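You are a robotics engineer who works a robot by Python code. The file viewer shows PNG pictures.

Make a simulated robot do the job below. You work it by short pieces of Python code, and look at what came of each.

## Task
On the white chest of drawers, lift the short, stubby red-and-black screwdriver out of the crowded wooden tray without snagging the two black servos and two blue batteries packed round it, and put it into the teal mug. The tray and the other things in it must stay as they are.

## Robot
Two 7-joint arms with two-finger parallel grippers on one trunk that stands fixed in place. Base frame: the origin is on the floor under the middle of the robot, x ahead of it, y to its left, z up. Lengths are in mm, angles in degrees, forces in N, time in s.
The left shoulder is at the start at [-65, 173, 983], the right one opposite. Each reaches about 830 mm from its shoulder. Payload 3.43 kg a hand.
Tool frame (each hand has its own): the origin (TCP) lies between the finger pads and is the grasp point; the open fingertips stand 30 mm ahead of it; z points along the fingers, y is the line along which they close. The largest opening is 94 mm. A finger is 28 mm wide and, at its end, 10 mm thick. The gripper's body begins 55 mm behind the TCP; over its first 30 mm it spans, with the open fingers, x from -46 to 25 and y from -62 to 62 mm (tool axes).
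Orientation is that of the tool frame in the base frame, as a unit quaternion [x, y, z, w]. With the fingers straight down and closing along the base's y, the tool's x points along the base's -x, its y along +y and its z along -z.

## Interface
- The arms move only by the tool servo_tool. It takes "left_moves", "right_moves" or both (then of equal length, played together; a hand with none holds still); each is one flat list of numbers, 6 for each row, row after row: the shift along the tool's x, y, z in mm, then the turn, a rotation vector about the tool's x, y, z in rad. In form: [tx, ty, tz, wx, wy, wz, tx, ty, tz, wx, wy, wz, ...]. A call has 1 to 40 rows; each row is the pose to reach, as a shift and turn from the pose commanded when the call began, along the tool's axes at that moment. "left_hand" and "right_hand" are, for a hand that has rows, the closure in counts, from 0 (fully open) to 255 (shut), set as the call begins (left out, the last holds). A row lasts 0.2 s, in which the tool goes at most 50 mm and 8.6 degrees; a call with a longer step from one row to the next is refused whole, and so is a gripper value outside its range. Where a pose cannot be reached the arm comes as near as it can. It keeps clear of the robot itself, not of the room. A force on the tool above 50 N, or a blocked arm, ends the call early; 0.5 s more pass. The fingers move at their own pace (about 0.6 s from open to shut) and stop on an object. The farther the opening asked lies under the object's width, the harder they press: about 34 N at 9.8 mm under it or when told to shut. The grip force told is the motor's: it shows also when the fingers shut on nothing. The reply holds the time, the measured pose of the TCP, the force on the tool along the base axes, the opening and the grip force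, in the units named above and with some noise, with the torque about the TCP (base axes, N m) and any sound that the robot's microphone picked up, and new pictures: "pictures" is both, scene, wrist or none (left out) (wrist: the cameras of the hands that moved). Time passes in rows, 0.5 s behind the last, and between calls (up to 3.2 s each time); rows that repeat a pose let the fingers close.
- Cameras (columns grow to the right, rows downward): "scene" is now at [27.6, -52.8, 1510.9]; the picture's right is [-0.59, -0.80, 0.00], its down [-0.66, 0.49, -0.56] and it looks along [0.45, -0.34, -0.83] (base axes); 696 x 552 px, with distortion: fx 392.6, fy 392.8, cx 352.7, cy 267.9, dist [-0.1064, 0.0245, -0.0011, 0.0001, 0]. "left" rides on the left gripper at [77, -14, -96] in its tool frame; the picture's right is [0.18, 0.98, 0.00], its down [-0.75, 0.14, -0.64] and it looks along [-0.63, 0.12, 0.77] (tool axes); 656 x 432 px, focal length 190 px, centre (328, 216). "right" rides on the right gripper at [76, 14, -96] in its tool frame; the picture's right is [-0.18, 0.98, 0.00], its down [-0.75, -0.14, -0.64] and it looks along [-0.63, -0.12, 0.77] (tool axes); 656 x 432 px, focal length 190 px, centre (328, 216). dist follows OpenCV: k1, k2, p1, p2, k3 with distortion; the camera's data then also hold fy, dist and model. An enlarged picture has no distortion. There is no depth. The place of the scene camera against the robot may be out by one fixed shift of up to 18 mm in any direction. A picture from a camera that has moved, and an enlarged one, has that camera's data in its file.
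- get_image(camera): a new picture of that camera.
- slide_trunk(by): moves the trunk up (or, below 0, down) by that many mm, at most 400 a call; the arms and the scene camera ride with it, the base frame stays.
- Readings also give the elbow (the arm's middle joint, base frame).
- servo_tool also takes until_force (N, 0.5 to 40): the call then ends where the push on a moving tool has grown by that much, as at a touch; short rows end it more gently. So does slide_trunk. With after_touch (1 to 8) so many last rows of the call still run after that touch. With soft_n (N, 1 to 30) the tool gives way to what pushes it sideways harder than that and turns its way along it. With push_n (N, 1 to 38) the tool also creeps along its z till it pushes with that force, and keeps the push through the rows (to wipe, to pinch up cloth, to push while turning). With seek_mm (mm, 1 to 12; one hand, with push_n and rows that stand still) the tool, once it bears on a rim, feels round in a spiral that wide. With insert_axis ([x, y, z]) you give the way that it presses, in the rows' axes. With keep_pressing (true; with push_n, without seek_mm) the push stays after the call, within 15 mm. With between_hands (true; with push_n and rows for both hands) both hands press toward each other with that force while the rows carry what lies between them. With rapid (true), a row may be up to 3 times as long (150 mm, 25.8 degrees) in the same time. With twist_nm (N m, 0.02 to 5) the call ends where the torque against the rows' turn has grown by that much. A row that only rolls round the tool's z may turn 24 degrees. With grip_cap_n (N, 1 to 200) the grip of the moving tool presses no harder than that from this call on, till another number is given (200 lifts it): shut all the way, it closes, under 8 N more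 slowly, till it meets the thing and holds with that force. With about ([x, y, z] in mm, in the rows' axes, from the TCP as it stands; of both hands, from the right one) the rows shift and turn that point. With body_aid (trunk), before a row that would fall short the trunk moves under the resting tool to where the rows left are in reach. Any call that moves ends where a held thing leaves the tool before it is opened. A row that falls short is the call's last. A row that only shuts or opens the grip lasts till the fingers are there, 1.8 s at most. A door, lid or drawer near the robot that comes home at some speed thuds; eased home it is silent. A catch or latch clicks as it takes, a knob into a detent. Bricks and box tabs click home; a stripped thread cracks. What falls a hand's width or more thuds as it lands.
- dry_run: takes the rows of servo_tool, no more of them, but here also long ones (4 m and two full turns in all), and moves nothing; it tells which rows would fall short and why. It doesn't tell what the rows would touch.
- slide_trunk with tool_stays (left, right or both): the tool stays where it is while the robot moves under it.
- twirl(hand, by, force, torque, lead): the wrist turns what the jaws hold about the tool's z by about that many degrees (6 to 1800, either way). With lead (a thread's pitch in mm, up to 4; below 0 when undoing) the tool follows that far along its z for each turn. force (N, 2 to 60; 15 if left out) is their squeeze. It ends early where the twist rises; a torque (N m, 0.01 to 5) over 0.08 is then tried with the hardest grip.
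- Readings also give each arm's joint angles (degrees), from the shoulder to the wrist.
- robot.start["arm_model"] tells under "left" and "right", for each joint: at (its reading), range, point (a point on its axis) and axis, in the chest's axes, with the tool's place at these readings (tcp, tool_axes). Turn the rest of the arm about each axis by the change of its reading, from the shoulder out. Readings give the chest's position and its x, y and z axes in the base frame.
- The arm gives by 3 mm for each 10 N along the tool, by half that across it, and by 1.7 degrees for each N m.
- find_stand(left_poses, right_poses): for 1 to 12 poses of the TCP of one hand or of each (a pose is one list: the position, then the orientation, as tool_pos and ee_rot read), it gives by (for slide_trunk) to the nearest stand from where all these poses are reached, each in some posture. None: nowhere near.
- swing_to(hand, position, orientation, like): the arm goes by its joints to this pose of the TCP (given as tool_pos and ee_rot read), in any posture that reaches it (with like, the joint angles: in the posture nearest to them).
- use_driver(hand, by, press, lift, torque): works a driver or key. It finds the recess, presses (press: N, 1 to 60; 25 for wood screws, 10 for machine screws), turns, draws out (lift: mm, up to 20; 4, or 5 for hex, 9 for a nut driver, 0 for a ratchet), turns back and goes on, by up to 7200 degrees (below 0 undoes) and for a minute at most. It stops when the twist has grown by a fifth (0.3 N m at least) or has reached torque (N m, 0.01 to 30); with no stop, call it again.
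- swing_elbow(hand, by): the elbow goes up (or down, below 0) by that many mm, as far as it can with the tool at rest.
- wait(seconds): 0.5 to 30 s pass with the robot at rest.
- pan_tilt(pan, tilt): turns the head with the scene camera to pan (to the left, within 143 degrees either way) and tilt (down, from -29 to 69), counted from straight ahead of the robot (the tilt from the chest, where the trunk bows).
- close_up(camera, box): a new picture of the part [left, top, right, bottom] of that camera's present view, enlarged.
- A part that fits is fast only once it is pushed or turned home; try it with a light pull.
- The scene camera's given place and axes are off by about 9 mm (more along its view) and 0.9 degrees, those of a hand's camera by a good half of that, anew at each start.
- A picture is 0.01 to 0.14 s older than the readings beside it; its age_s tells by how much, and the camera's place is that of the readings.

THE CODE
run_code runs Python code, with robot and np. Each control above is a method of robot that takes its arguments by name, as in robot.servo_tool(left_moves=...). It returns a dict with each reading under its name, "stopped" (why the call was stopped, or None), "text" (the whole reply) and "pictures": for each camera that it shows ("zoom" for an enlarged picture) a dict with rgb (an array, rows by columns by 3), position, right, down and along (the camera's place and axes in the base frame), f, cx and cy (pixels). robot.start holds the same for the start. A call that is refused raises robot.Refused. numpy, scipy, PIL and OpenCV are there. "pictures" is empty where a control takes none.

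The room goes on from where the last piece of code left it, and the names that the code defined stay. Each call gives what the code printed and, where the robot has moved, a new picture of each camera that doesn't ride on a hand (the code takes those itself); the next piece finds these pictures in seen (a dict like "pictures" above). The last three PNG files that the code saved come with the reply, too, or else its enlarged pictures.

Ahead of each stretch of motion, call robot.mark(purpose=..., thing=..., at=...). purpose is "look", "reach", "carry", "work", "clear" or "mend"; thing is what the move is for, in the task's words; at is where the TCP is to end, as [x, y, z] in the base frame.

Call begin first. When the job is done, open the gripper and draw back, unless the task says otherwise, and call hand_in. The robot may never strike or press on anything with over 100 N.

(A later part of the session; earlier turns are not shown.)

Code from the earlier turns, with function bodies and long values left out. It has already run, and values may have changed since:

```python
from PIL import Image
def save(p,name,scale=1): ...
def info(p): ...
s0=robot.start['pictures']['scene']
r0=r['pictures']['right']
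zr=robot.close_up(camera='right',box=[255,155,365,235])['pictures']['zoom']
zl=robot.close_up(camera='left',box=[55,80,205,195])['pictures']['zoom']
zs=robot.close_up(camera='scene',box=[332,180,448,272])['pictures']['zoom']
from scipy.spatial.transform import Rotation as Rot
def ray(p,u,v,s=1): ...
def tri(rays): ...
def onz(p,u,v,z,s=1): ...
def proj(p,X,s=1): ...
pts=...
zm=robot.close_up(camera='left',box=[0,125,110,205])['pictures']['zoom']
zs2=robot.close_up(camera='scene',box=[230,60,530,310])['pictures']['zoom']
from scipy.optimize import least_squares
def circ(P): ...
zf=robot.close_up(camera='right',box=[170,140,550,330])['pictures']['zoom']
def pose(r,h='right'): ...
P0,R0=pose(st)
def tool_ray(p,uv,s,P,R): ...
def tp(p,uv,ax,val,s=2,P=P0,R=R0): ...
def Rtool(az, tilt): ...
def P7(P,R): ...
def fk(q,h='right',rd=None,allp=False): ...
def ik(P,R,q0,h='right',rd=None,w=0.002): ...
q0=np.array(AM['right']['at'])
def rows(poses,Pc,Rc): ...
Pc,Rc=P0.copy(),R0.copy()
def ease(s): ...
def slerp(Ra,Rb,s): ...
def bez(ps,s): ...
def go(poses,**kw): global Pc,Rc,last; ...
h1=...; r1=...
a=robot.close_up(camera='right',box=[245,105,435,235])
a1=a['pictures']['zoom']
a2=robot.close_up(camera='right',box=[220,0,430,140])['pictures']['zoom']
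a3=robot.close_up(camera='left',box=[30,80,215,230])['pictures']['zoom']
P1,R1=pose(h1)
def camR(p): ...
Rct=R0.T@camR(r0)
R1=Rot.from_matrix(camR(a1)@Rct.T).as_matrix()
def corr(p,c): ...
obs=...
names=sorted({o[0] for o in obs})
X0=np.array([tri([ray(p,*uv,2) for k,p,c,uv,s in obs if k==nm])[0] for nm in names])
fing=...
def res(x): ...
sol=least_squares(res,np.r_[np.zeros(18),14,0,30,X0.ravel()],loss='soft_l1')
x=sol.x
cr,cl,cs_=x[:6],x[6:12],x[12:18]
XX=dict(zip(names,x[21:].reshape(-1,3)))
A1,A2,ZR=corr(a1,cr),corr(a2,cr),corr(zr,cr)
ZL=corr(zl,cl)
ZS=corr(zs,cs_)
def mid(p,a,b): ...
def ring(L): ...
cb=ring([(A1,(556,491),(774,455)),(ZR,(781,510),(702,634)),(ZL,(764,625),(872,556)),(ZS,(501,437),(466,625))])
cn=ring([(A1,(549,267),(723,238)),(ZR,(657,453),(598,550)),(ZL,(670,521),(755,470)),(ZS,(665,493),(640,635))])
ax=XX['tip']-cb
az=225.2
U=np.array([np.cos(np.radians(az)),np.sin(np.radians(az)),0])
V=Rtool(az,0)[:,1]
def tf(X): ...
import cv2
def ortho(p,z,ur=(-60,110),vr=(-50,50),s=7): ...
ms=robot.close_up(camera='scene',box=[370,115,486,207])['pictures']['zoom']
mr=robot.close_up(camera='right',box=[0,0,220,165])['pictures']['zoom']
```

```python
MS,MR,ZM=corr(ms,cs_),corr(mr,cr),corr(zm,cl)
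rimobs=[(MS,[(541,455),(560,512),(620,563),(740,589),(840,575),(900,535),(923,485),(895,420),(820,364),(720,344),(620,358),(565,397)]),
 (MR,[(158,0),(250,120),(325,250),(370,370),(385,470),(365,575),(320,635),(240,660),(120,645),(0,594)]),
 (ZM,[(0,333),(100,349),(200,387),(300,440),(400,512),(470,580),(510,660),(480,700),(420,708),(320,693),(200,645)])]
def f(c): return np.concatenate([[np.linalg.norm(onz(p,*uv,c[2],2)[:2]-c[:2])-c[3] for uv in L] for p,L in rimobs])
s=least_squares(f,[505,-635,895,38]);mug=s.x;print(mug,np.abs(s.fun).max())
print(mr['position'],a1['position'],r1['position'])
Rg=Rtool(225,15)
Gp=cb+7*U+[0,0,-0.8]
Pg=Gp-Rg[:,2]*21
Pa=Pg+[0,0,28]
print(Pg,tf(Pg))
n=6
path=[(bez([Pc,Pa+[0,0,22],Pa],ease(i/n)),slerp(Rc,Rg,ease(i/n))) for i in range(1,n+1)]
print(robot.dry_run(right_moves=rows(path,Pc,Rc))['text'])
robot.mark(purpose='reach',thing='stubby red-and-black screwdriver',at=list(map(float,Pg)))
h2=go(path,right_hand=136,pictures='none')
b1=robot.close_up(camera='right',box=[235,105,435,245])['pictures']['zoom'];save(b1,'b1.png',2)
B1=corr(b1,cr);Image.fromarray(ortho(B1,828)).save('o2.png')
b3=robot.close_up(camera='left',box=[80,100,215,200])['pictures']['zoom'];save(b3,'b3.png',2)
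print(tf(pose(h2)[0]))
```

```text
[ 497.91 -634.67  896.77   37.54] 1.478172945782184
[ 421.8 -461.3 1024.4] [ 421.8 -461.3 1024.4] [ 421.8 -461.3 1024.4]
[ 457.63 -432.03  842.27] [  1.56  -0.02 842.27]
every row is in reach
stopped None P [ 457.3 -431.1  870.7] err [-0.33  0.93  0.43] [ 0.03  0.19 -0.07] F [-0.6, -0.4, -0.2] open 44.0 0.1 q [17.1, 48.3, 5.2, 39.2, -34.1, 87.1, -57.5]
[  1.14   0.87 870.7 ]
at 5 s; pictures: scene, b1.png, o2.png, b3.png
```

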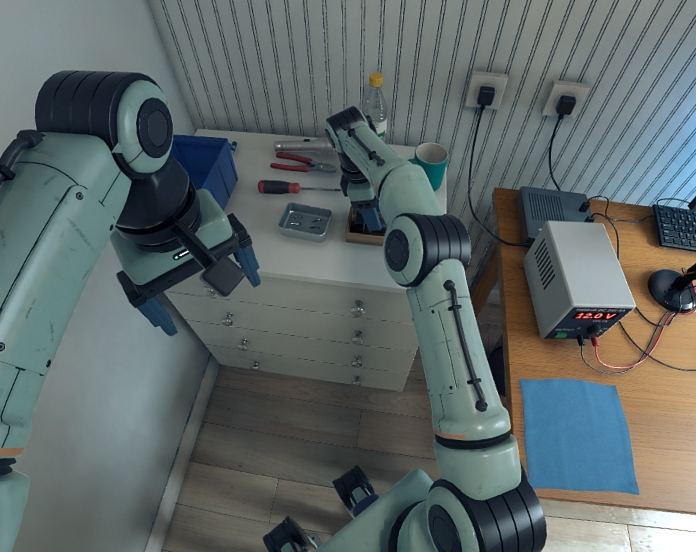

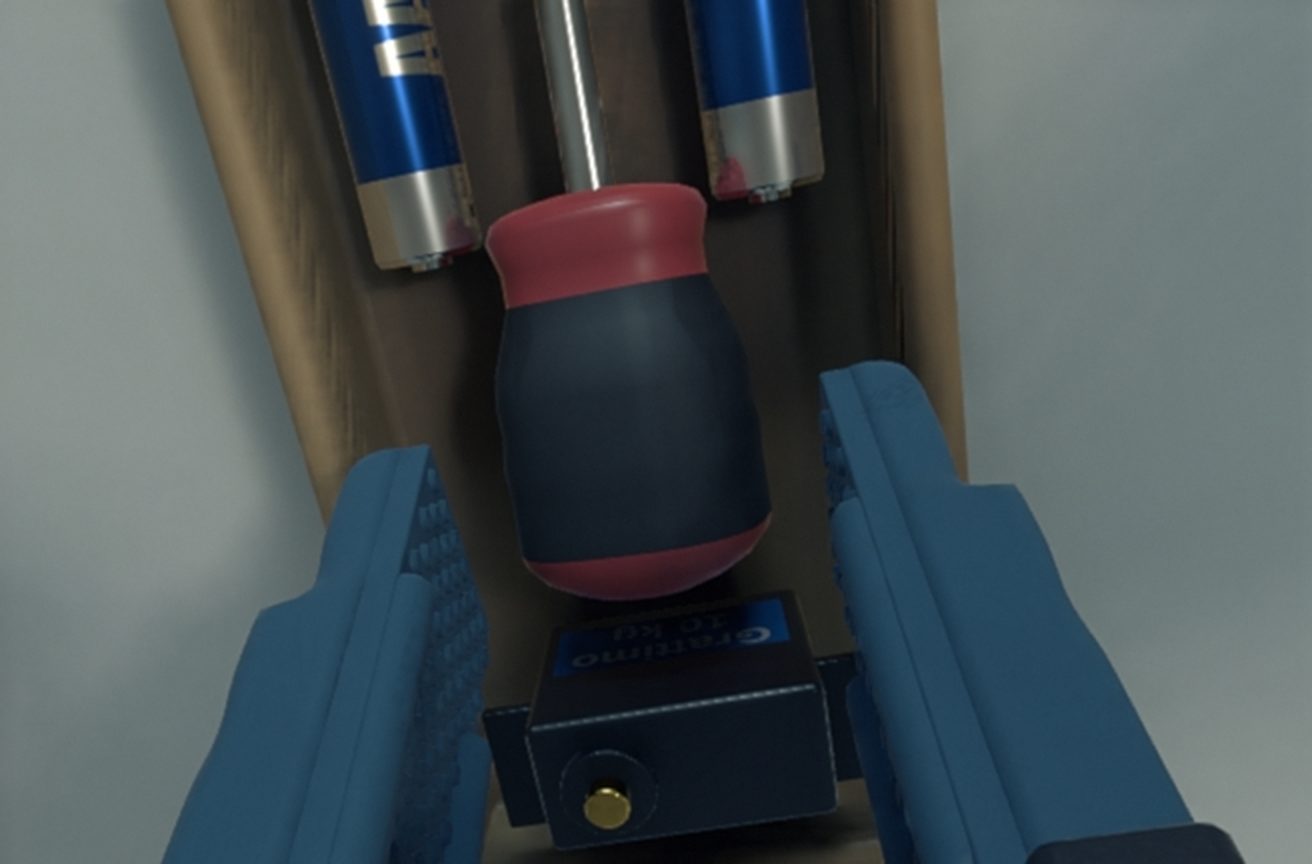

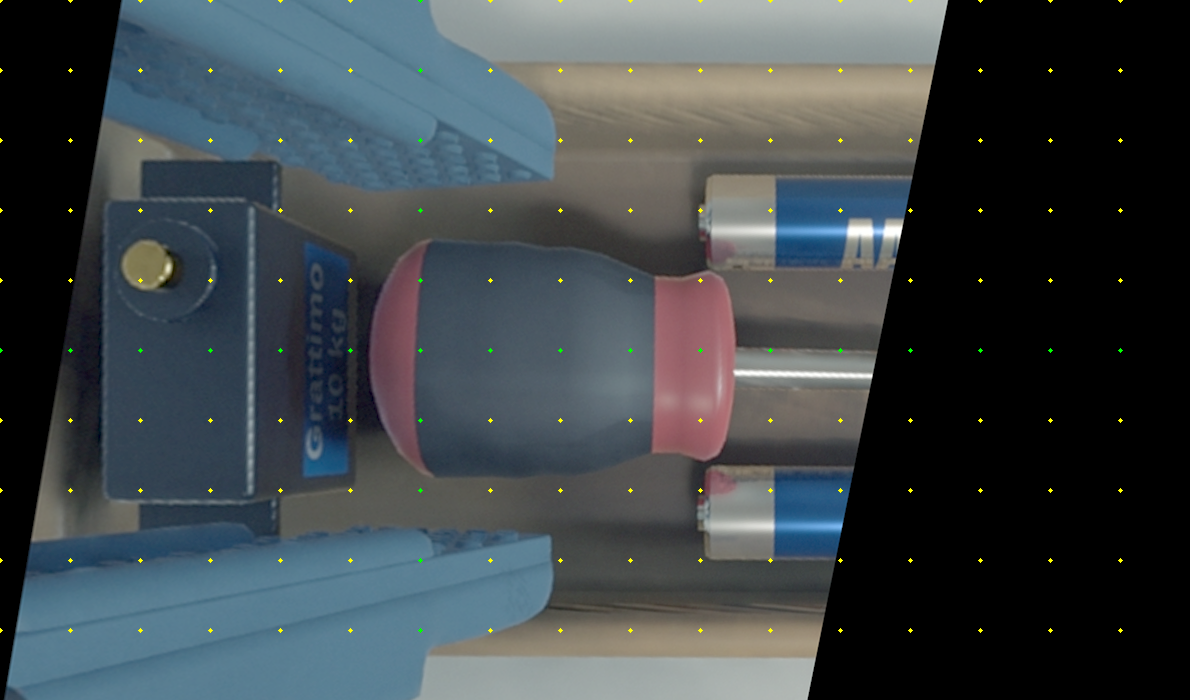

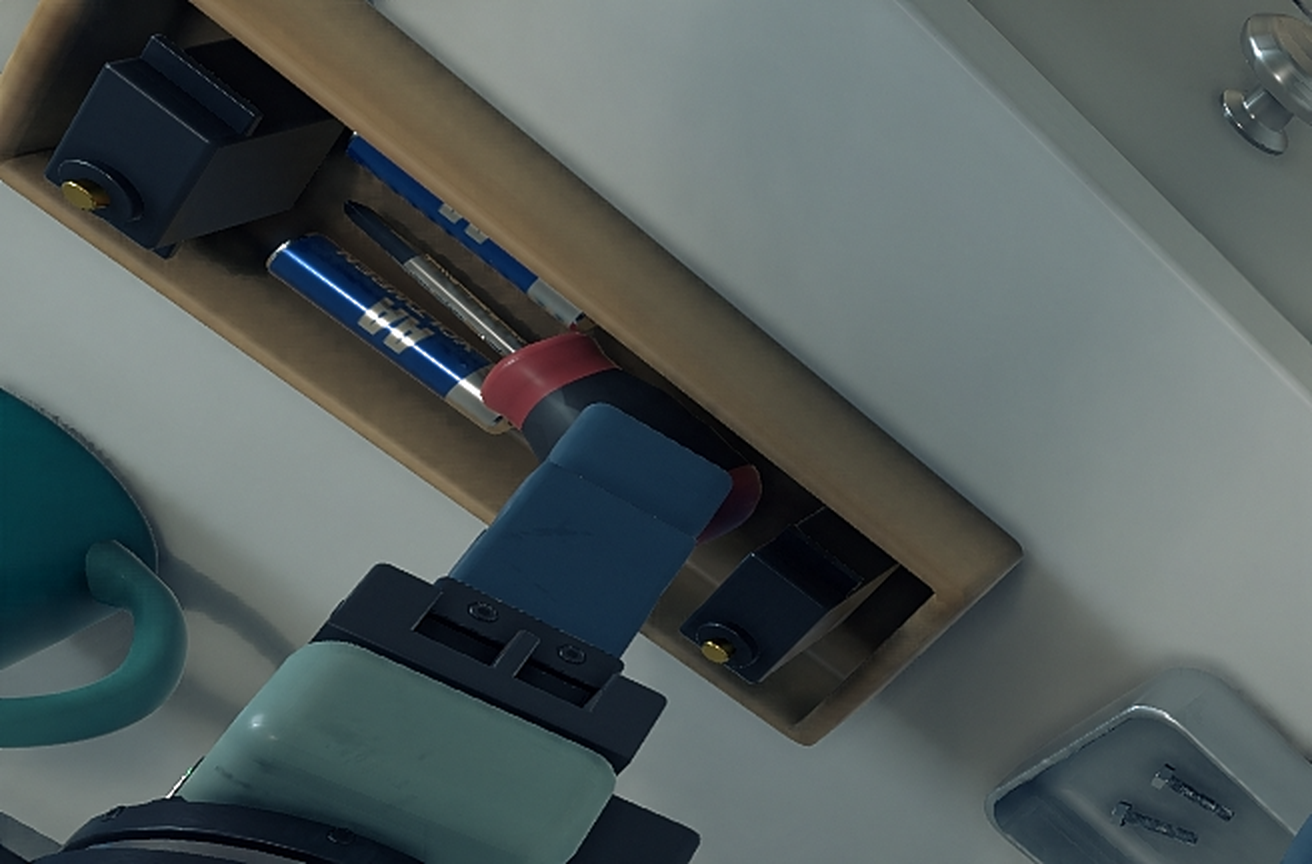

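```python
Pg=Pg+0.5*U+0.3*V
n=7;Ps=Pc.copy()
path=[(Ps+(Pg-Ps)*s,Rg) for s in (.12,.29,.46,.63,.8,.93,1)]
robot.mark(purpose='reach',thing='stubby red-and-black screwdriver',at=list(map(float,Pg)))
h3=go(path,until_force=4,pictures='none')
print(tf(pose(h3)[0]))
if h3['stopped'] is None and np.linalg.norm(pose(h3)[0]-Pg)<2.5:
    h4=go([(Pg,Rg)],right_hand=255,grip_cap_n=30,pictures='none');print(h4['text'])
c1=robot.close_up(camera='right',box=[215,85,455,265])['pictures']['zoom'];save(c1,'c1.png',2)
c3=robot.close_up(camera='left',box=[80,100,215,200])['pictures']['zoom'];save(c3,'c3.png',2)
```

```text
stopped None P [ 457.7 -432.8  843.1] err [ 0.64 -0.63  0.83] [ 0.03  0.19 -0.07] F [0.1, 0.4, 0.0] open 44.0 0.0 q [18.1, 49.7, 4.9, 41.5, -34.1, 83.5, -56.5]
[  2.06  -0.61 843.1 ]
stopped None P [ 457.7 -432.6  843.3] err [ 0.64 -0.43  1.03] [-0.07  0.14 -0.05] F [0.2, 0.1, -0.1] open 34.8 28.5 q [18.1, 49.7, 5.0, 41.6, -34.0, 83.4, -56.5]
time: 7.5
left_tool_pos: [293.3, -52.2, 1141.3]
left_ee_rot: [0.0, 1.0, 0.0, 0.0]
left_ft_force: [0.3, 0.4, -1.1]
left_mean force: [0.16, -0.21, 0.01]
left_ft_torque: [-0.01, 0.01, 0.0]
left_opening: 94.1
left_gripper_force: 0.0
left_joint angles: [-54.0, 24.1, -5.9, 67.0, -17.8, 97.7, 45.7]
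left_elbow: [84.7, 148.0, 1272.8]
right_tool_pos: [457.7, -432.6, 843.3]
right_ee_rot: [-0.379, 0.916, -0.05, -0.122]
right_ft_force: [0.2, 0.1, -0.1]
right_mean force: [0.1, 0.28, -0.06]
right_ft_torque: [0.02, 0.01, -0.01]
right_opening: 34.8
right_gripper_force: 28.5
right_joint angles: [18.1, 49.7, 5.0, 41.6, -34.0, 83.4, -56.5]
right_elbow: [210.2, -312.2, 1086.6]
right joints allow a turn about the tool's z of: [240.0, -120.0]
trunk travel left (down, up): [-262.0, 74.0]
chest position: [-94.8, 0.6, 985.9]
chest axes: [[0.9877, 0.0, -0.1567], [0.0, 1.0, 0.0], [0.1567, 0.0, 0.9877]]
head pan, tilt: [-36.4, 55.6]
at 8 s; pictures: scene, c1.png, c3.png
```

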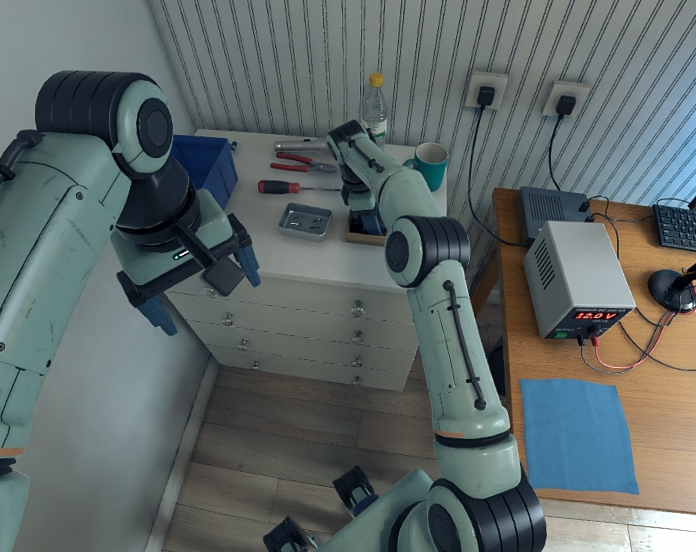

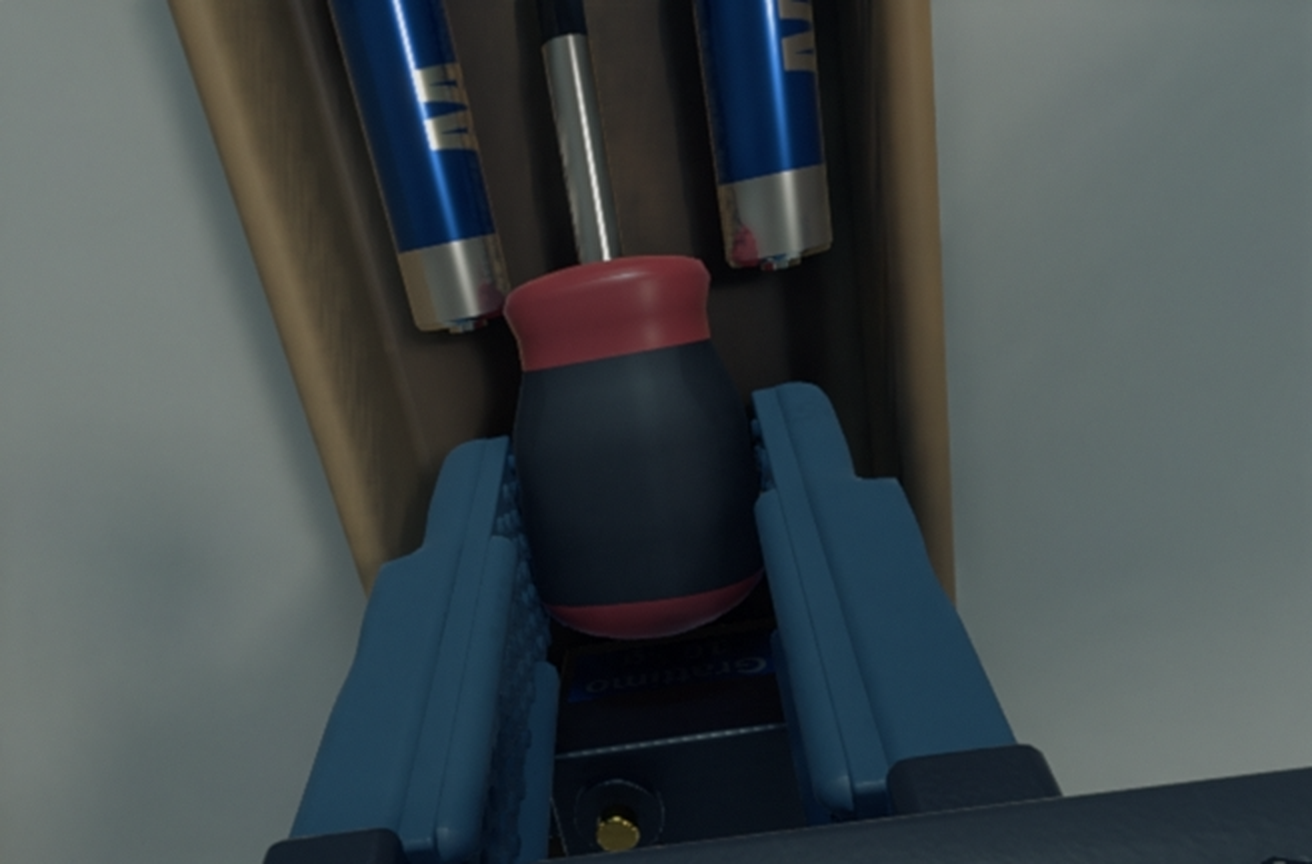

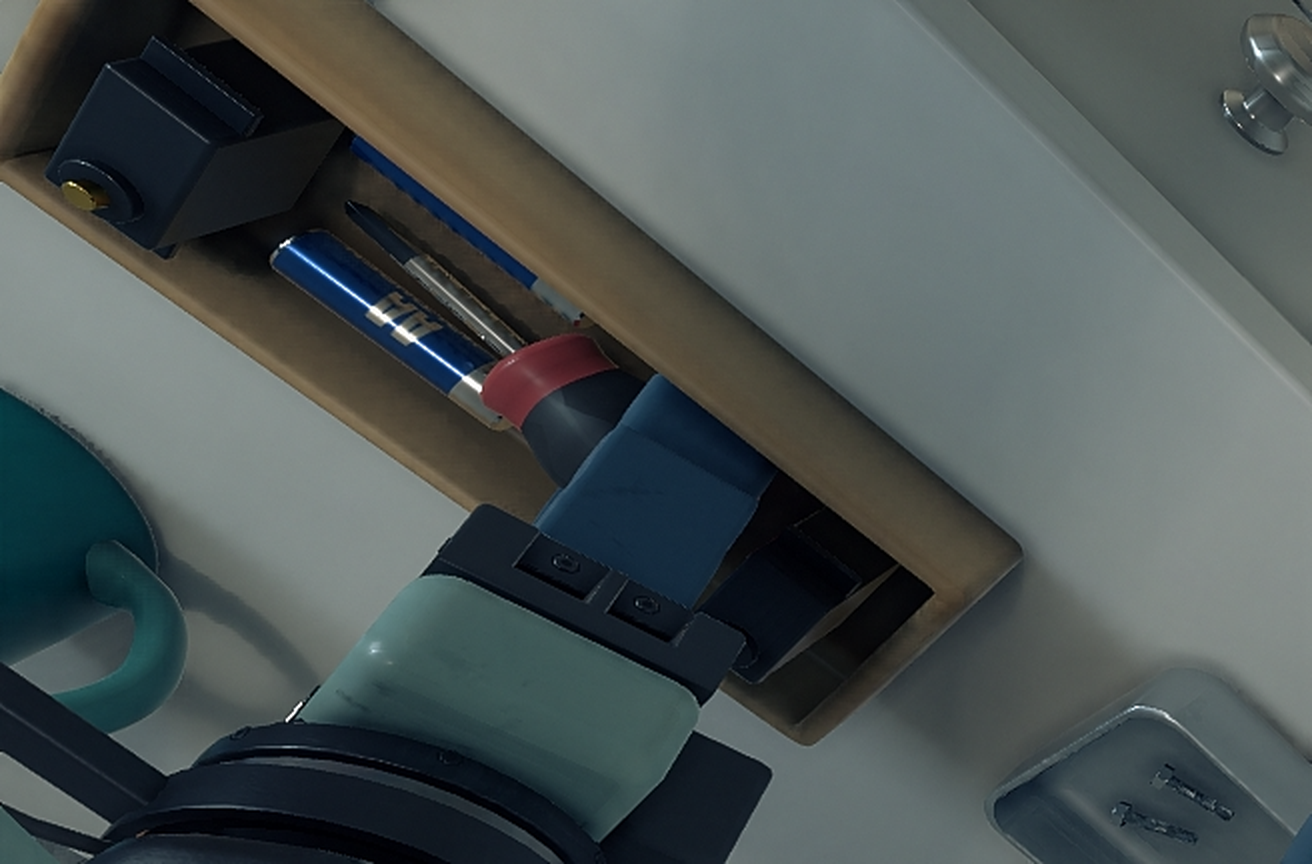

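```python
P4,R4=pose(h4)
cbT=R4.T@(cb-P4);tipT=R4.T@(XX['tip']-P4);cbT[1]=0;tipT[1]=1
axT=(tipT-cbT)/np.linalg.norm(tipT-cbT);print(cbT,tipT,axT)
def mugd(X):
    r=np.linalg.norm(X[:,:2]-mug[:2],axis=1);z=X[:,2]
    a=np.array([34.5,802]);b=np.array([37.5,mug[2]-2]);p=np.c_[r,z]
    t=np.clip((p-a)@(b-a)/((b-a)@(b-a)),0,1)
    return np.linalg.norm(p-a-t[:,None]*(b-a),axis=1)-2.2
def handpts(o):
    L=[]
    for s in(1,-1):
        for z in np.arange(-55,30.1,1.7):
            th=10 if z>3.5 else (15 if z>-40 else 19)
            for xx in((-14,14) if z<29 else np.linspace(-14,14,15)):
                for y in np.linspace(0,th,4):L.append([xx,s*(o/2+y),z])
    for y in np.arange(-62,63,4):
        for z in(-55,-65,-75,-85):L.append([25,y,z])
    return np.array(L)
prof=[(2,17.5),(12,17.5),(22,16.5),(40,14.5),(60,3),(75,3),(85,2)]
SP=np.array([cbT+axT*s for s,_ in prof]);SR=np.array([r for _,r in prof])
HP=handpts(42)
camT=np.array([76,14,-96])-12*np.array([-.63,-.12,.77])
def clear(P,R): return mugd(P+HP@R.T).min(),(mugd(P+SP@R.T)-SR).min()
best={}
for t in(-40,-45,-50,-55,-60,-65):
    R=Rtool(145,t);hd=np.array([np.cos(np.radians(145)),np.sin(np.radians(145)),0]);bb=None
    for off in np.arange(-20,20,1.):
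        for z in np.arange(915,870,-1.):
            P=np.array([*mug[:2],z])+hd*off-R@cbT
            if min(clear(P,R))<3.5:break
            if bb is None or z<bb[0]:bb=(z,off,P)
    if bb is None: print(t,None);continue
    z,off,P=bb;best[t]=(P,R)
    print(t,z,off,'P',P,'tip',P+R@tipT,'cam',P+R@camT,np.array(clear(P,R)),*ik(P,R,q0),*ik(P+[0,0,95],R,q0))
```

```text
[-7.21  0.   19.3 ] [73.39  1.   50.48] [0.93 0.01 0.36]
-40 915.0 -13.0 P [ 493.88 -631.84  925.14] tip [ 474.98 -617.39  839.3 ] cam [ 394.89 -543.68  952.05] [3.67 3.52] [ 35.61  39.52   1.23  44.66 -11.33  36.94  -0.98] 0.00011074835853588368 [ 33.96  44.12   5.07  17.47 -13.84  59.65  -3.16] 0.002043867848709933
-45 912.0 -8.0 P [ 489.11 -628.5   920.54] tip [ 476.42 -618.4   832.96] cam [ 388.61 -539.28  935.87] [3.64 4.96] [ 35.04  34.97  -1.03  56.81 -10.23  24.26  -0.58] 0.00010129807132352728 [ 34.04  31.92   1.2   44.71 -11.49  39.65  -0.88] 0.00010373949165893223
-50 912.0 -7.0 P [ 487.74 -627.54  918.88] tip [ 481.35 -621.85  830.21] cam [ 386.56 -537.85  922.51] [ 3.56 10.77] [34.35 32.83 -2.88 63.95 -8.75 14.18 -1.16] 0.00013750237878986255 [ 33.57  28.    -0.6   54.89 -10.76  28.34  -0.4 ] 8.964755063256296e-05
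-55 913.0 -6.0 P [ 486.49 -626.67  918.16] tip [ 486.46 -625.43  829.09] cam [ 385.47 -537.08  910.07] [ 3.62 15.29] [33.96 31.49 -4.04 69.63 -6.36  4.8  -3.1 ] 0.0001686117800233082 [32.79 25.45 -2.51 62.46 -9.84 18.24 -0.43] 0.00012645918850536671
-60 914.0 -5.0 P [ 485.37 -625.88  917.4 ] tip [ 491.7  -629.09  828.61] cam [ 385.34 -536.99  897.66] [ 3.63 15.43] [34.9  30.82 -3.06 74.21 -4.4  -4.12 -5.61] 0.0001903965639625581 [31.84 23.83 -4.49 68.54 -7.89  8.73 -1.67] 0.0001627331357739767
-65 915.0 -4.0 P [ 484.37 -625.18  916.62] tip [ 497.01 -632.82  828.77] cam [ 386.17 -537.57  885.36] [ 3.64 15.58] [ 36.8   30.76  -0.76  77.86  -4.44 -12.66  -6.77] 0.00020912903519420758 [32.05 22.92 -4.67 73.48 -4.98 -0.33 -4.59] 0.00018667043436320136
at 8 s; pictures: none, as the robot has not moved
```

```python
Pl=Pc+[0,0,58]
n=8;Ps=Pc.copy()
path=[(Ps+(Pl-Ps)*ease(i/n),Rg) for i in range(1,n+1)]
robot.mark(purpose='carry',thing='stubby red-and-black screwdriver',at=list(map(float,Pl)))
h5=go(path,pictures='wrist');save(h5['pictures']['right'],'d0.png',2)
d1=robot.close_up(camera='right',box=[215,85,455,265])['pictures']['zoom'];save(d1,'d1.png',2)
d3=robot.close_up(camera='left',box=[55,80,205,195])['pictures']['zoom'];save(d3,'d3.png',2)
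print([l for l in h5['text'].split('\n') if 'sound' in l])
Pf,Rf=best[-50]
hd=np.array([np.cos(np.radians(145)),np.sin(np.radians(145)),0])
Pm=Pf+[0,0,86]-hd*10
n=22
def carry(s): return bez([Pc,Pc+[-15,-15,70],Pm+[-40,70,15],Pm],s),slerp(Rc,Rf,s)
cpath=[carry(ease(i/n)) for i in range(1,n+1)]
q=np.array(h5['right_joint angles'])
for P,R in cpath:
    q,e=ik(P,R,q);print(P,'tip',P+R@tipT,np.array(clear(P,R)),q,round(e,1))
print(np.degrees(np.linalg.norm(Rot.from_matrix(Rc.T@Rf).as_rotvec())))
print(robot.dry_run(right_moves=rows(cpath+[(Pf,Rf)],Pc,Rc))['text'])
print('bottle',onz(corr(zs2,cs_),660,420,798,2))
```

```text
stopped None P [ 458.6 -432.2  901.5] err [ 1.54 -0.03  1.23] [ 0.08  0.08 -0.06] F [0.0, -0.5, 0.0] open 34.8 28.5 q [15.9, 48.8, 4.7, 32.6, -33.8, 92.6, -60.2]
[]
[ 456.84 -432.41  901.34] tip [ 396.59 -490.67  871.17] [129.15 135.09] [ 16.16  47.27   4.83  34.99 -33.55  91.42 -59.36] 0.0
[ 456.19 -433.21  904.5 ] tip [ 395.43 -490.29  873.12] [128.54 135.01] [ 16.46  45.96   4.98  36.75 -33.08  90.24 -58.  ] 0.0
[ 455.21 -434.81  909.63] tip [ 393.7  -489.93  876.25] [127.25 134.57] [ 16.96  43.98   5.21  39.29 -32.3   88.41 -55.91] 0.0
[ 454.04 -437.58  916.54] tip [ 391.72 -489.96  880.37] [124.56 133.37] [ 17.68  41.57   5.45  42.2  -31.26  86.05 -53.3 ] 0.0
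[ 452.86 -441.92  924.93] tip [ 389.84 -490.82  885.27] [120.7  131.02] [ 18.62  38.9    5.68  45.19 -29.97  83.25 -50.36] 0.0
[ 451.86 -448.21  934.46] tip [ 388.5  -492.95  890.67] [115.77 127.35] [ 19.77  36.16   5.87  48.   -28.46  80.1  -47.22] 0.0
[ 451.26 -456.73  944.74] tip [ 388.12 -496.72  896.29] [109.86 122.09] [ 21.15  33.5    5.98  50.48 -26.75  76.64 -44.02] 0.0
[ 451.24 -467.56  955.32] tip [ 389.1  -502.38  901.84] [103.2  115.14] [ 22.73  31.06   6.02  52.52 -24.86  72.92 -40.81] 0.0
[ 451.95 -480.64  965.75] tip [ 391.72 -510.    907.05] [ 96.26 106.58] [ 24.47  28.96   5.97  54.07 -22.83  68.99 -37.64] 0.0
[ 453.48 -495.64  975.59] tip [ 396.18 -519.49  911.7 ] [89.67 96.7 ] [ 26.28  27.29   5.84  55.13 -20.7   64.9  -34.51] 0.0
[ 455.87 -512.1   984.45] tip [ 402.47 -530.58  915.59] [84.2  86.06] [ 28.1   26.12   5.63  55.73 -18.56  60.69 -31.37] 0.0
[ 459.11 -529.4   992.02] tip [ 410.47 -542.85  918.61] [80.51 75.42] [ 29.82  25.44   5.35  55.93 -16.5   56.44 -28.2 ] 0.0
[ 463.08 -546.84  998.09] tip [ 419.89 -555.78  920.7 ] [78.95 65.76] [ 31.33  25.25   4.99  55.8  -14.61  52.2  -24.94] 0.0
[ 467.62 -563.76 1002.58] tip [ 430.3  -568.81  921.85] [78.7  58.04] [ 32.56  25.48   4.52  55.42 -13.    48.05 -21.58] 0.0
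[ 472.54 -579.53 1005.52] tip [ 441.21 -581.39  922.16] [79.52 44.7 ] [ 33.44  26.04   3.92  54.86 -11.71  44.09 -18.14] 0.0
[ 477.57 -593.68 1007.1 ] tip [ 452.08 -593.01  921.75] [77.63 32.74] [ 33.96  26.84   3.16  54.18 -10.76  40.41 -14.67] 0.0
[ 482.45 -605.84 1007.56] tip [ 462.35 -603.29  920.82] [77.37 24.69] [ 34.16  27.77   2.26  53.44 -10.13  37.13 -11.29] 0.0
[ 486.9  -615.81 1007.25] tip [ 471.51 -611.93  919.6 ] [77.59 22.14] [34.1  28.73  1.27 52.71 -9.74 34.33 -8.14] 0.0
[ 490.67 -623.52 1006.52] tip [ 479.12 -618.75  918.32] [77.95 24.06] [33.9  29.61  0.29 52.05 -9.52 32.09 -5.41] 0.0
[ 493.54 -628.97 1005.71] tip [ 484.82 -623.66  917.22] [78.09 27.46] [33.65 30.32 -0.55 51.52 -9.42 30.47 -3.29] 0.0
[ 495.32 -632.21 1005.1 ] tip [ 488.35 -626.6   916.47] [78.06 30.15] [33.46 30.78 -1.12 51.17 -9.38 29.49 -1.94] 0.0
[ 495.93 -633.28 1004.88] tip [ 489.54 -627.59  916.21] [78.03 31.14] [33.39 30.94 -1.32 51.05 -9.37 29.16 -1.47] 0.0
99.50730398397023
every row is in reach
bottle [ 675.68 -609.11  798.  ]
at 9 s; pictures: scene, d0.png, d1.png, d3.png
```

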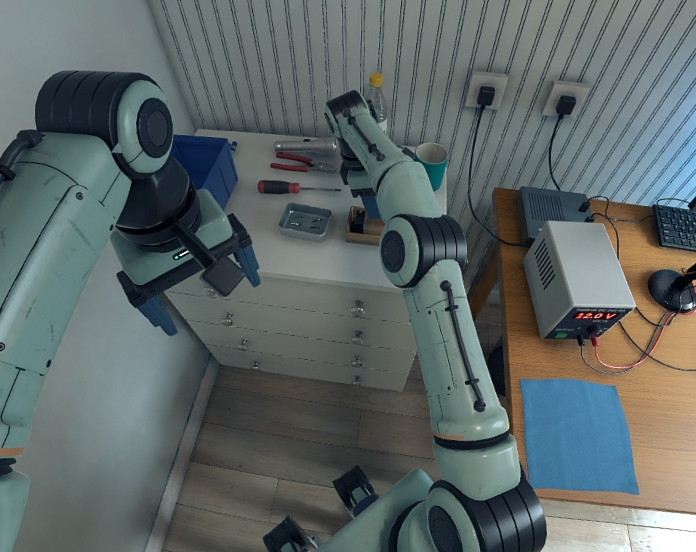

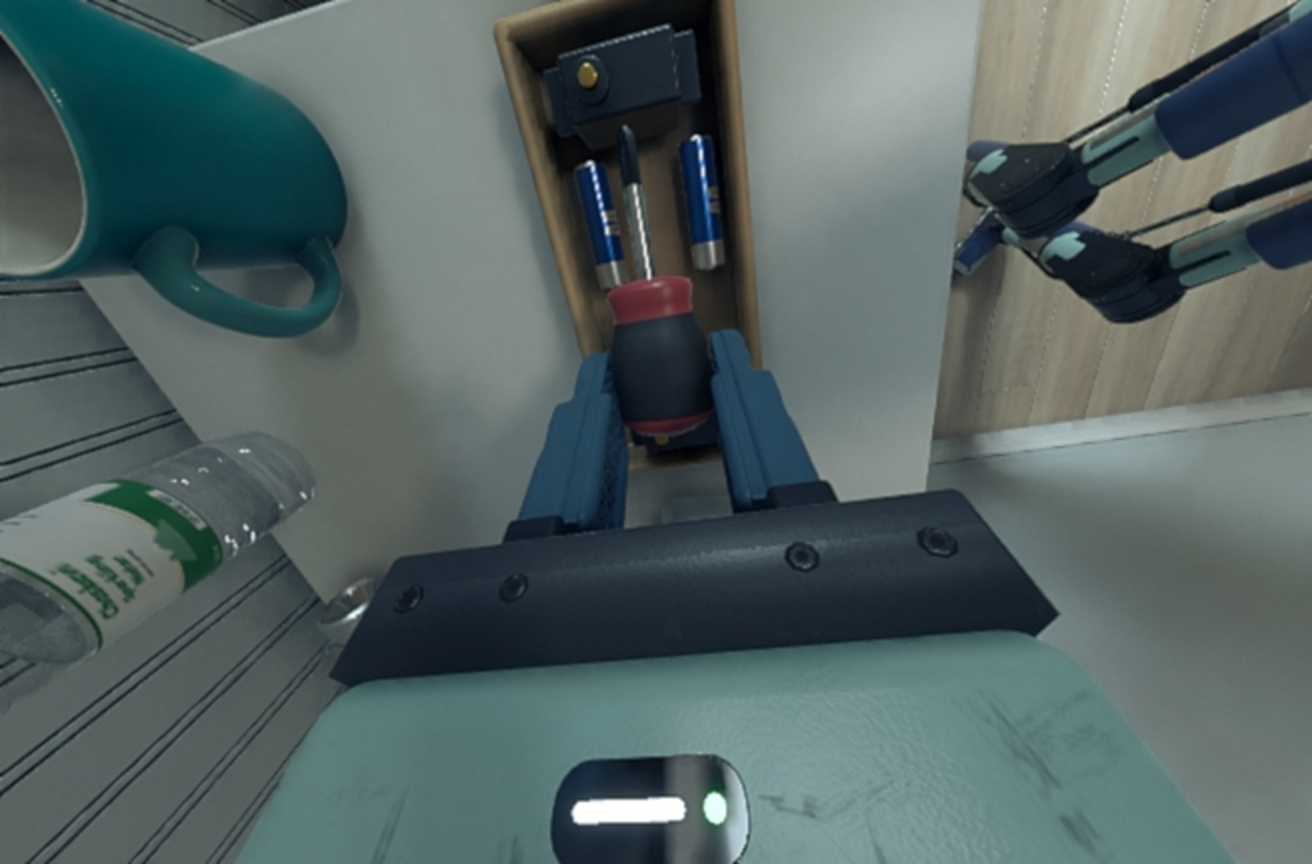

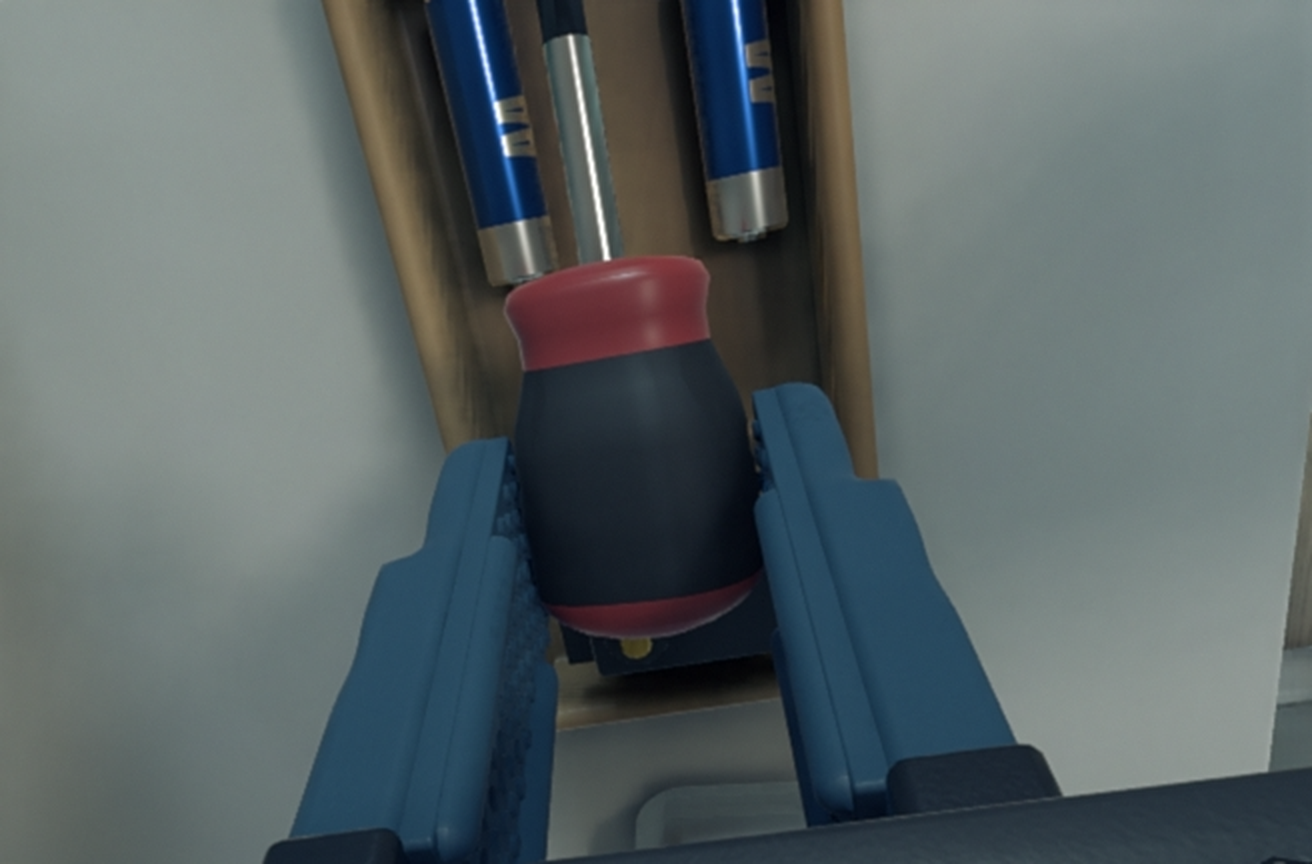

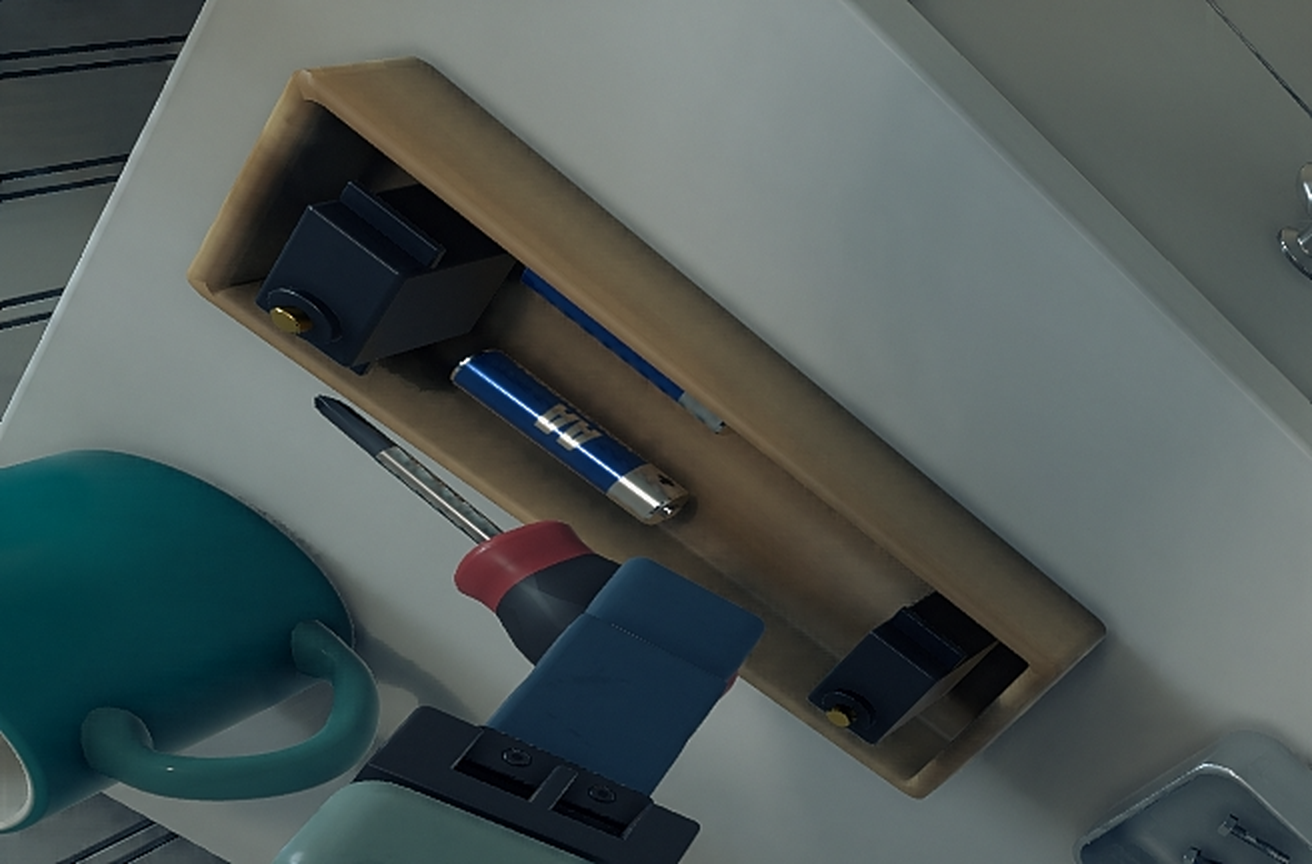

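```python
ps,_e=tri([ray(s0,553,221),ray(r0,262,275,2)]);print('supply corner',ps,_e)
qf,_=ik(Pf,Rf,q);J=fk(qf,allp=True)[2];print(J)
dm=min(np.linalg.norm(J[3]+(J[5]-J[3])*s-ps) for s in np.linspace(0,1,11));print(dm)
assert dm>120
robot.mark(purpose='carry',thing='stubby red-and-black screwdriver',at=list(map(float,Pm)))
h6=go(cpath,pictures='wrist');e0=h6['pictures']['right'];save(e0,'e0.png',2)
e1=robot.close_up(camera='scene',box=[360,85,500,207])['pictures']['zoom'];save(e1,'e1.png',2)
e3=robot.close_up(camera='left',box=[0,125,110,205])['pictures']['zoom'];save(e3,'e3.png',2)
```

```text
supply corner [ 193.83 -627.24  962.73] [5.26 5.26]
[[ -88.42 -118.59  834.53]
 [ -65.13 -172.79  981.2 ]
 [ -12.09 -228.66 1039.73]
 [ 131.13 -369.37 1148.69]
 [ 210.1  -432.54 1138.72]
 [ 359.05 -537.45 1050.66]
 [ 402.97 -568.19 1005.7 ]]
202.74999083652605
stopped None P [ 496.3 -632.5 1005.4] err [0.37 0.78 0.52] [-0.05  0.21  0.29] F [0.8, 0.2, -0.7] open 34.8 28.7 q [33.1, 30.6, -1.7, 52.0, -9.0, 28.7, -1.9]
at 14 s; pictures: scene, e0.png, e1.png, e3.png
```

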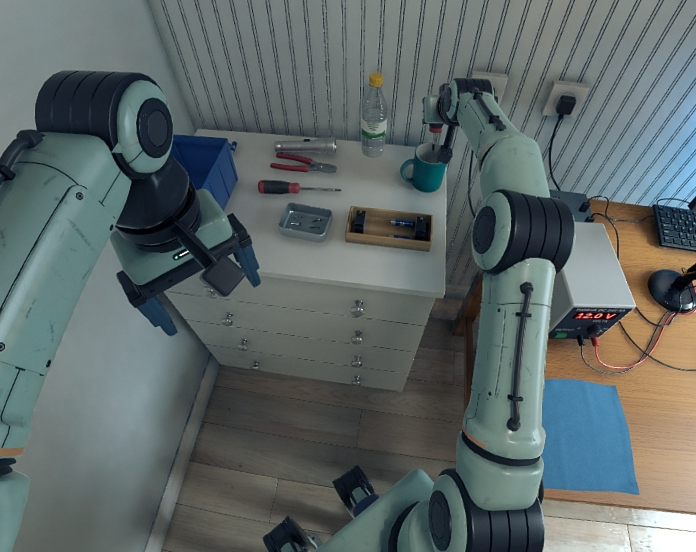

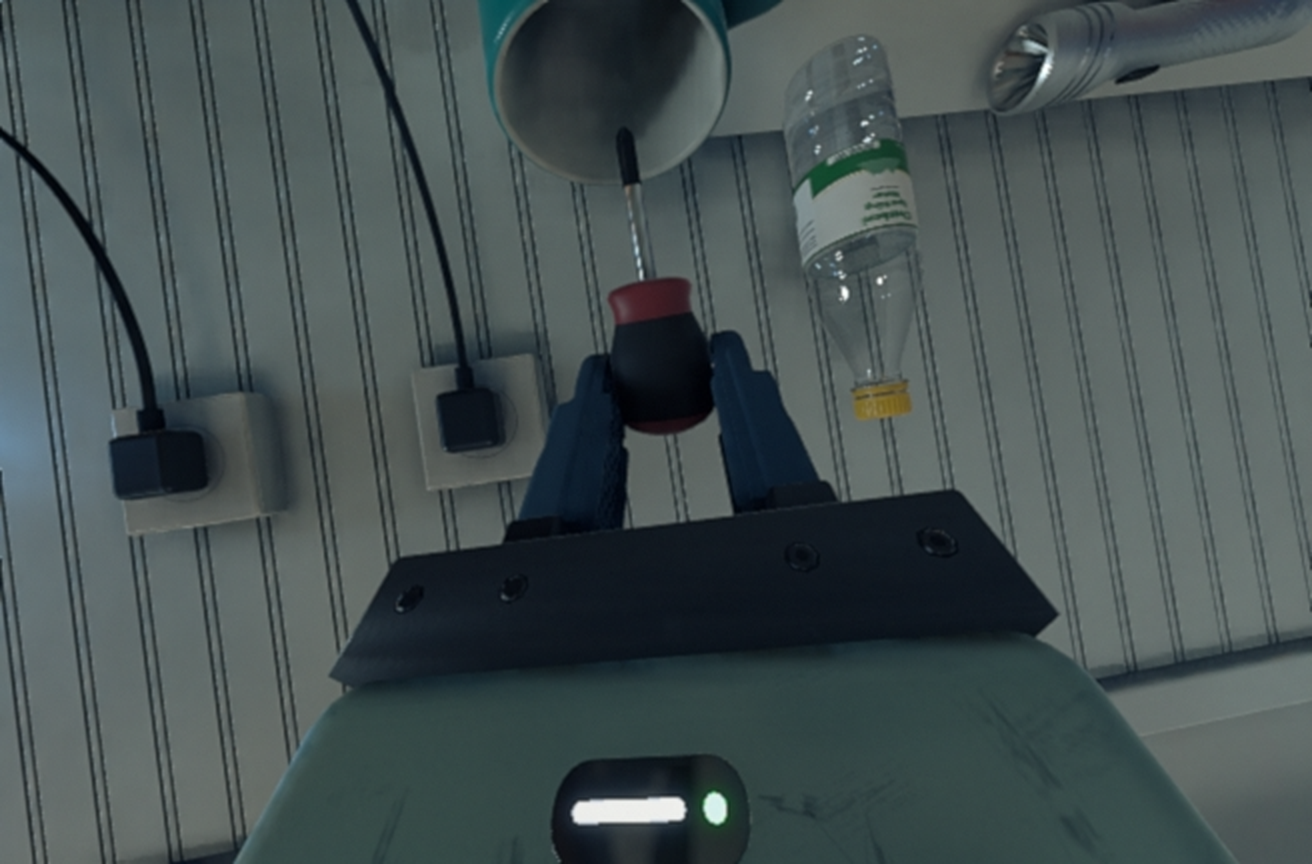

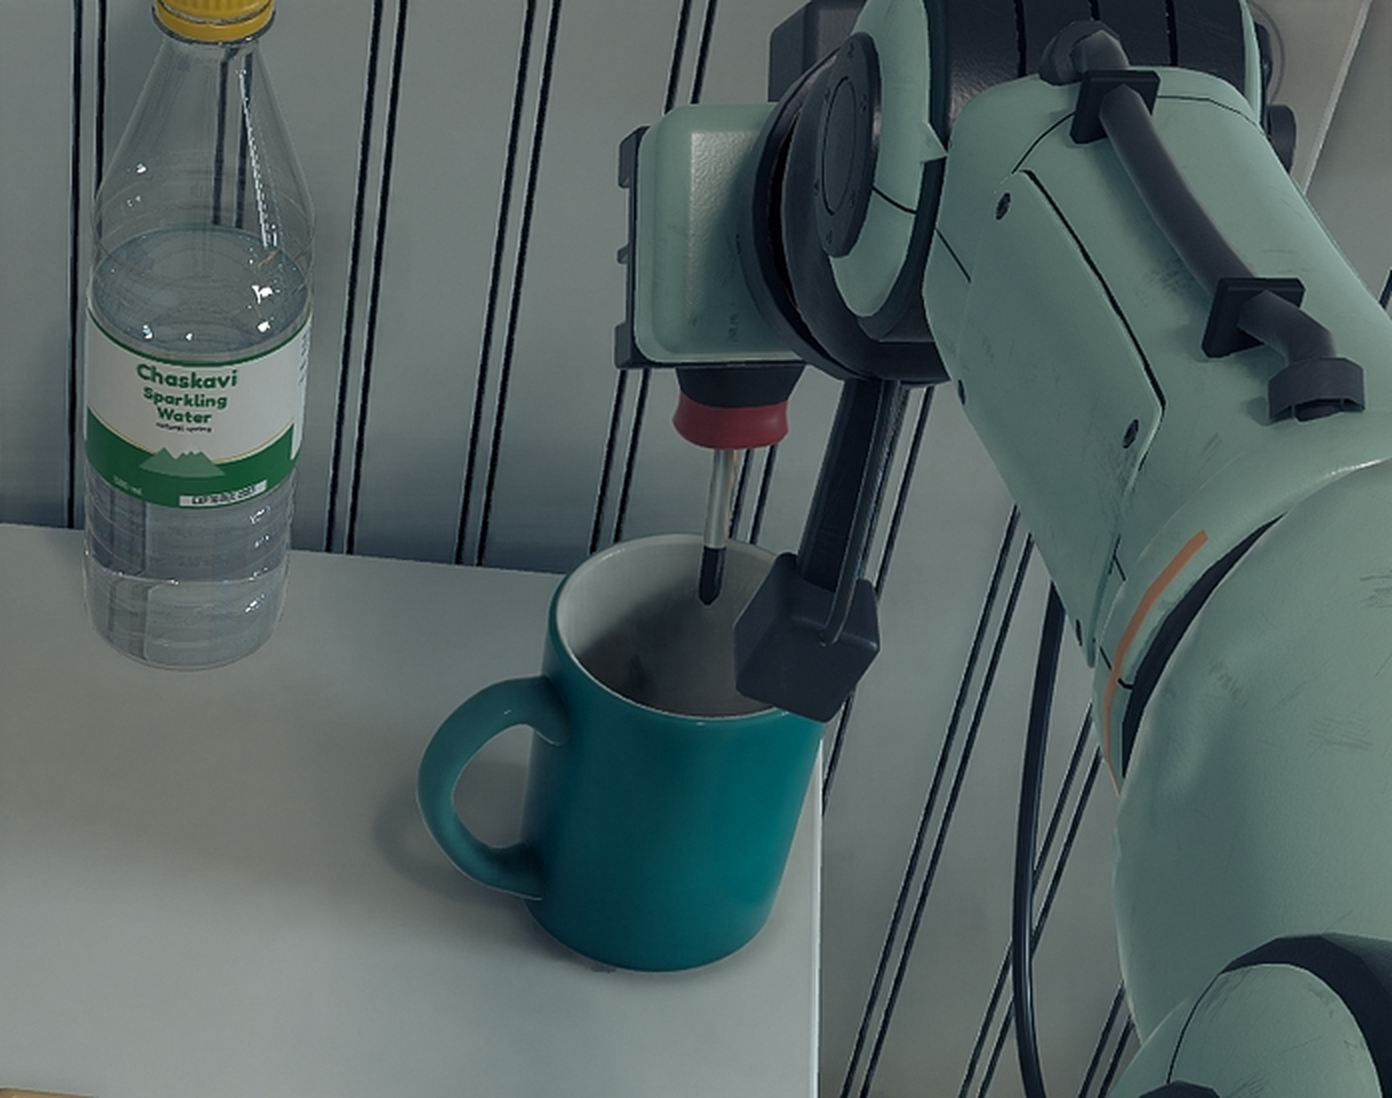

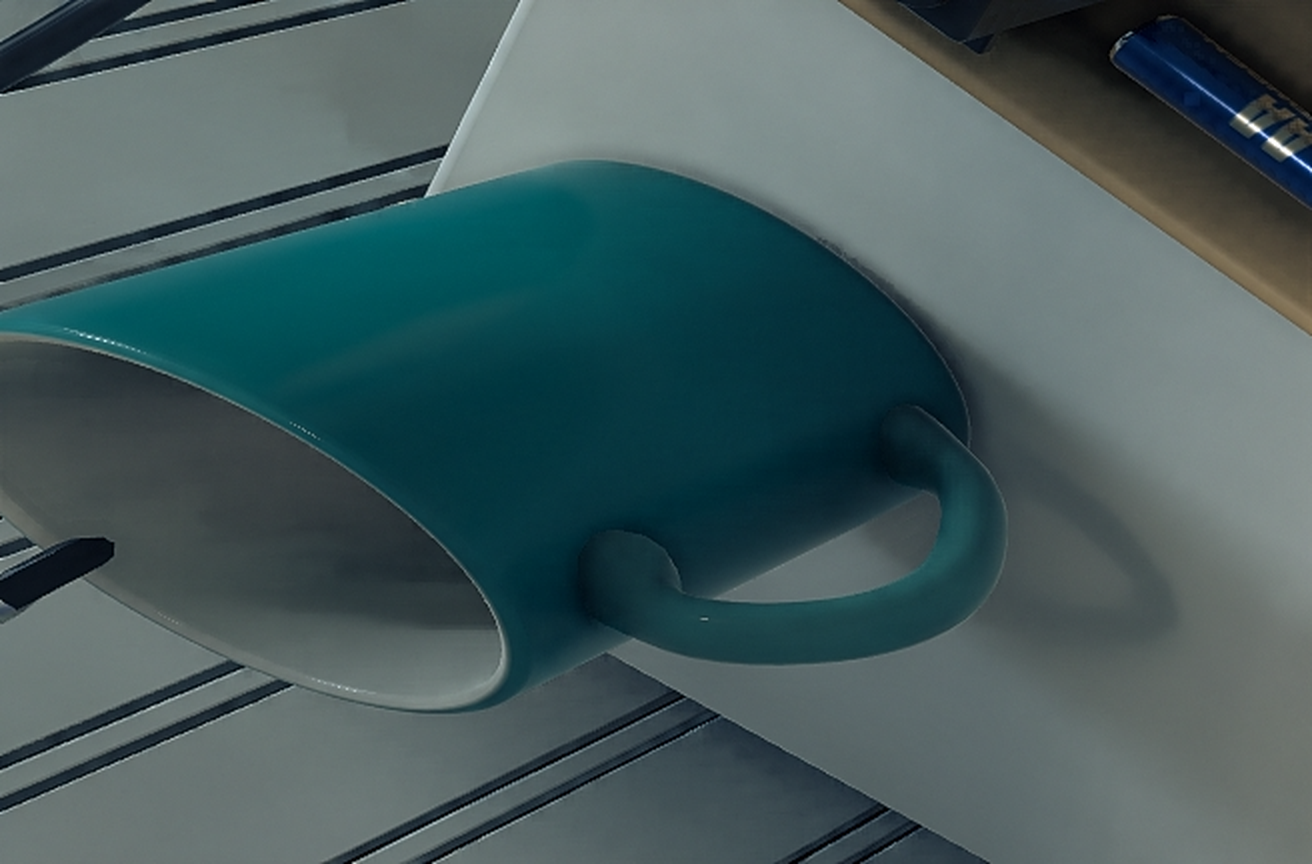

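```python
E0=corr(e0,cr);P6,R6=pose(h6)
print('tip',proj(E0,P6+R6@tipT,2),proj(corr(e1,cs_),P6+R6@tipT,2),proj(corr(e3,cl),P6+R6@tipT,2))
rimE=(E0,[(548,0),(512,35),(495,85),(505,128),(545,168),(600,182),(660,173),(705,137),(726,80),(715,30),(690,0)])
for obs_ in ([rimE,rimobs[1]],[rimE]+rimobs):
    def f(c): return np.concatenate([[np.linalg.norm(onz(p,*uv,c[2],2)[:2]-c[:2])-c[3] for uv in L] for p,L in obs_])
    s=least_squares(f,mug);print(s.x,np.abs(s.fun).max())
im=cv2.resize(np.asarray(e0['rgb']).astype('uint8'),None,fx=2,fy=2,interpolation=cv2.INTER_CUBIC)
for t in np.linspace(0,2*np.pi,40):
    cv2.circle(im,tuple(int(round(v)) for v in proj(E0,mug[:3]+mug[3]*np.array([np.cos(t),np.sin(t),0]),2)),2,(255,0,0),-1)
Image.fromarray(im[:450,350:950]).resize((1200,900)).save('ov.png')
```

```text
tip [621.72 133.11] [706.73 589.63] [ 92.02 551.36]
[ 502.09 -639.01  893.47   38.08] 1.8070146124233801
[ 499.85 -637.12  894.97   37.64] 2.9939937827847842
at 14 s; pictures: ov.png
```

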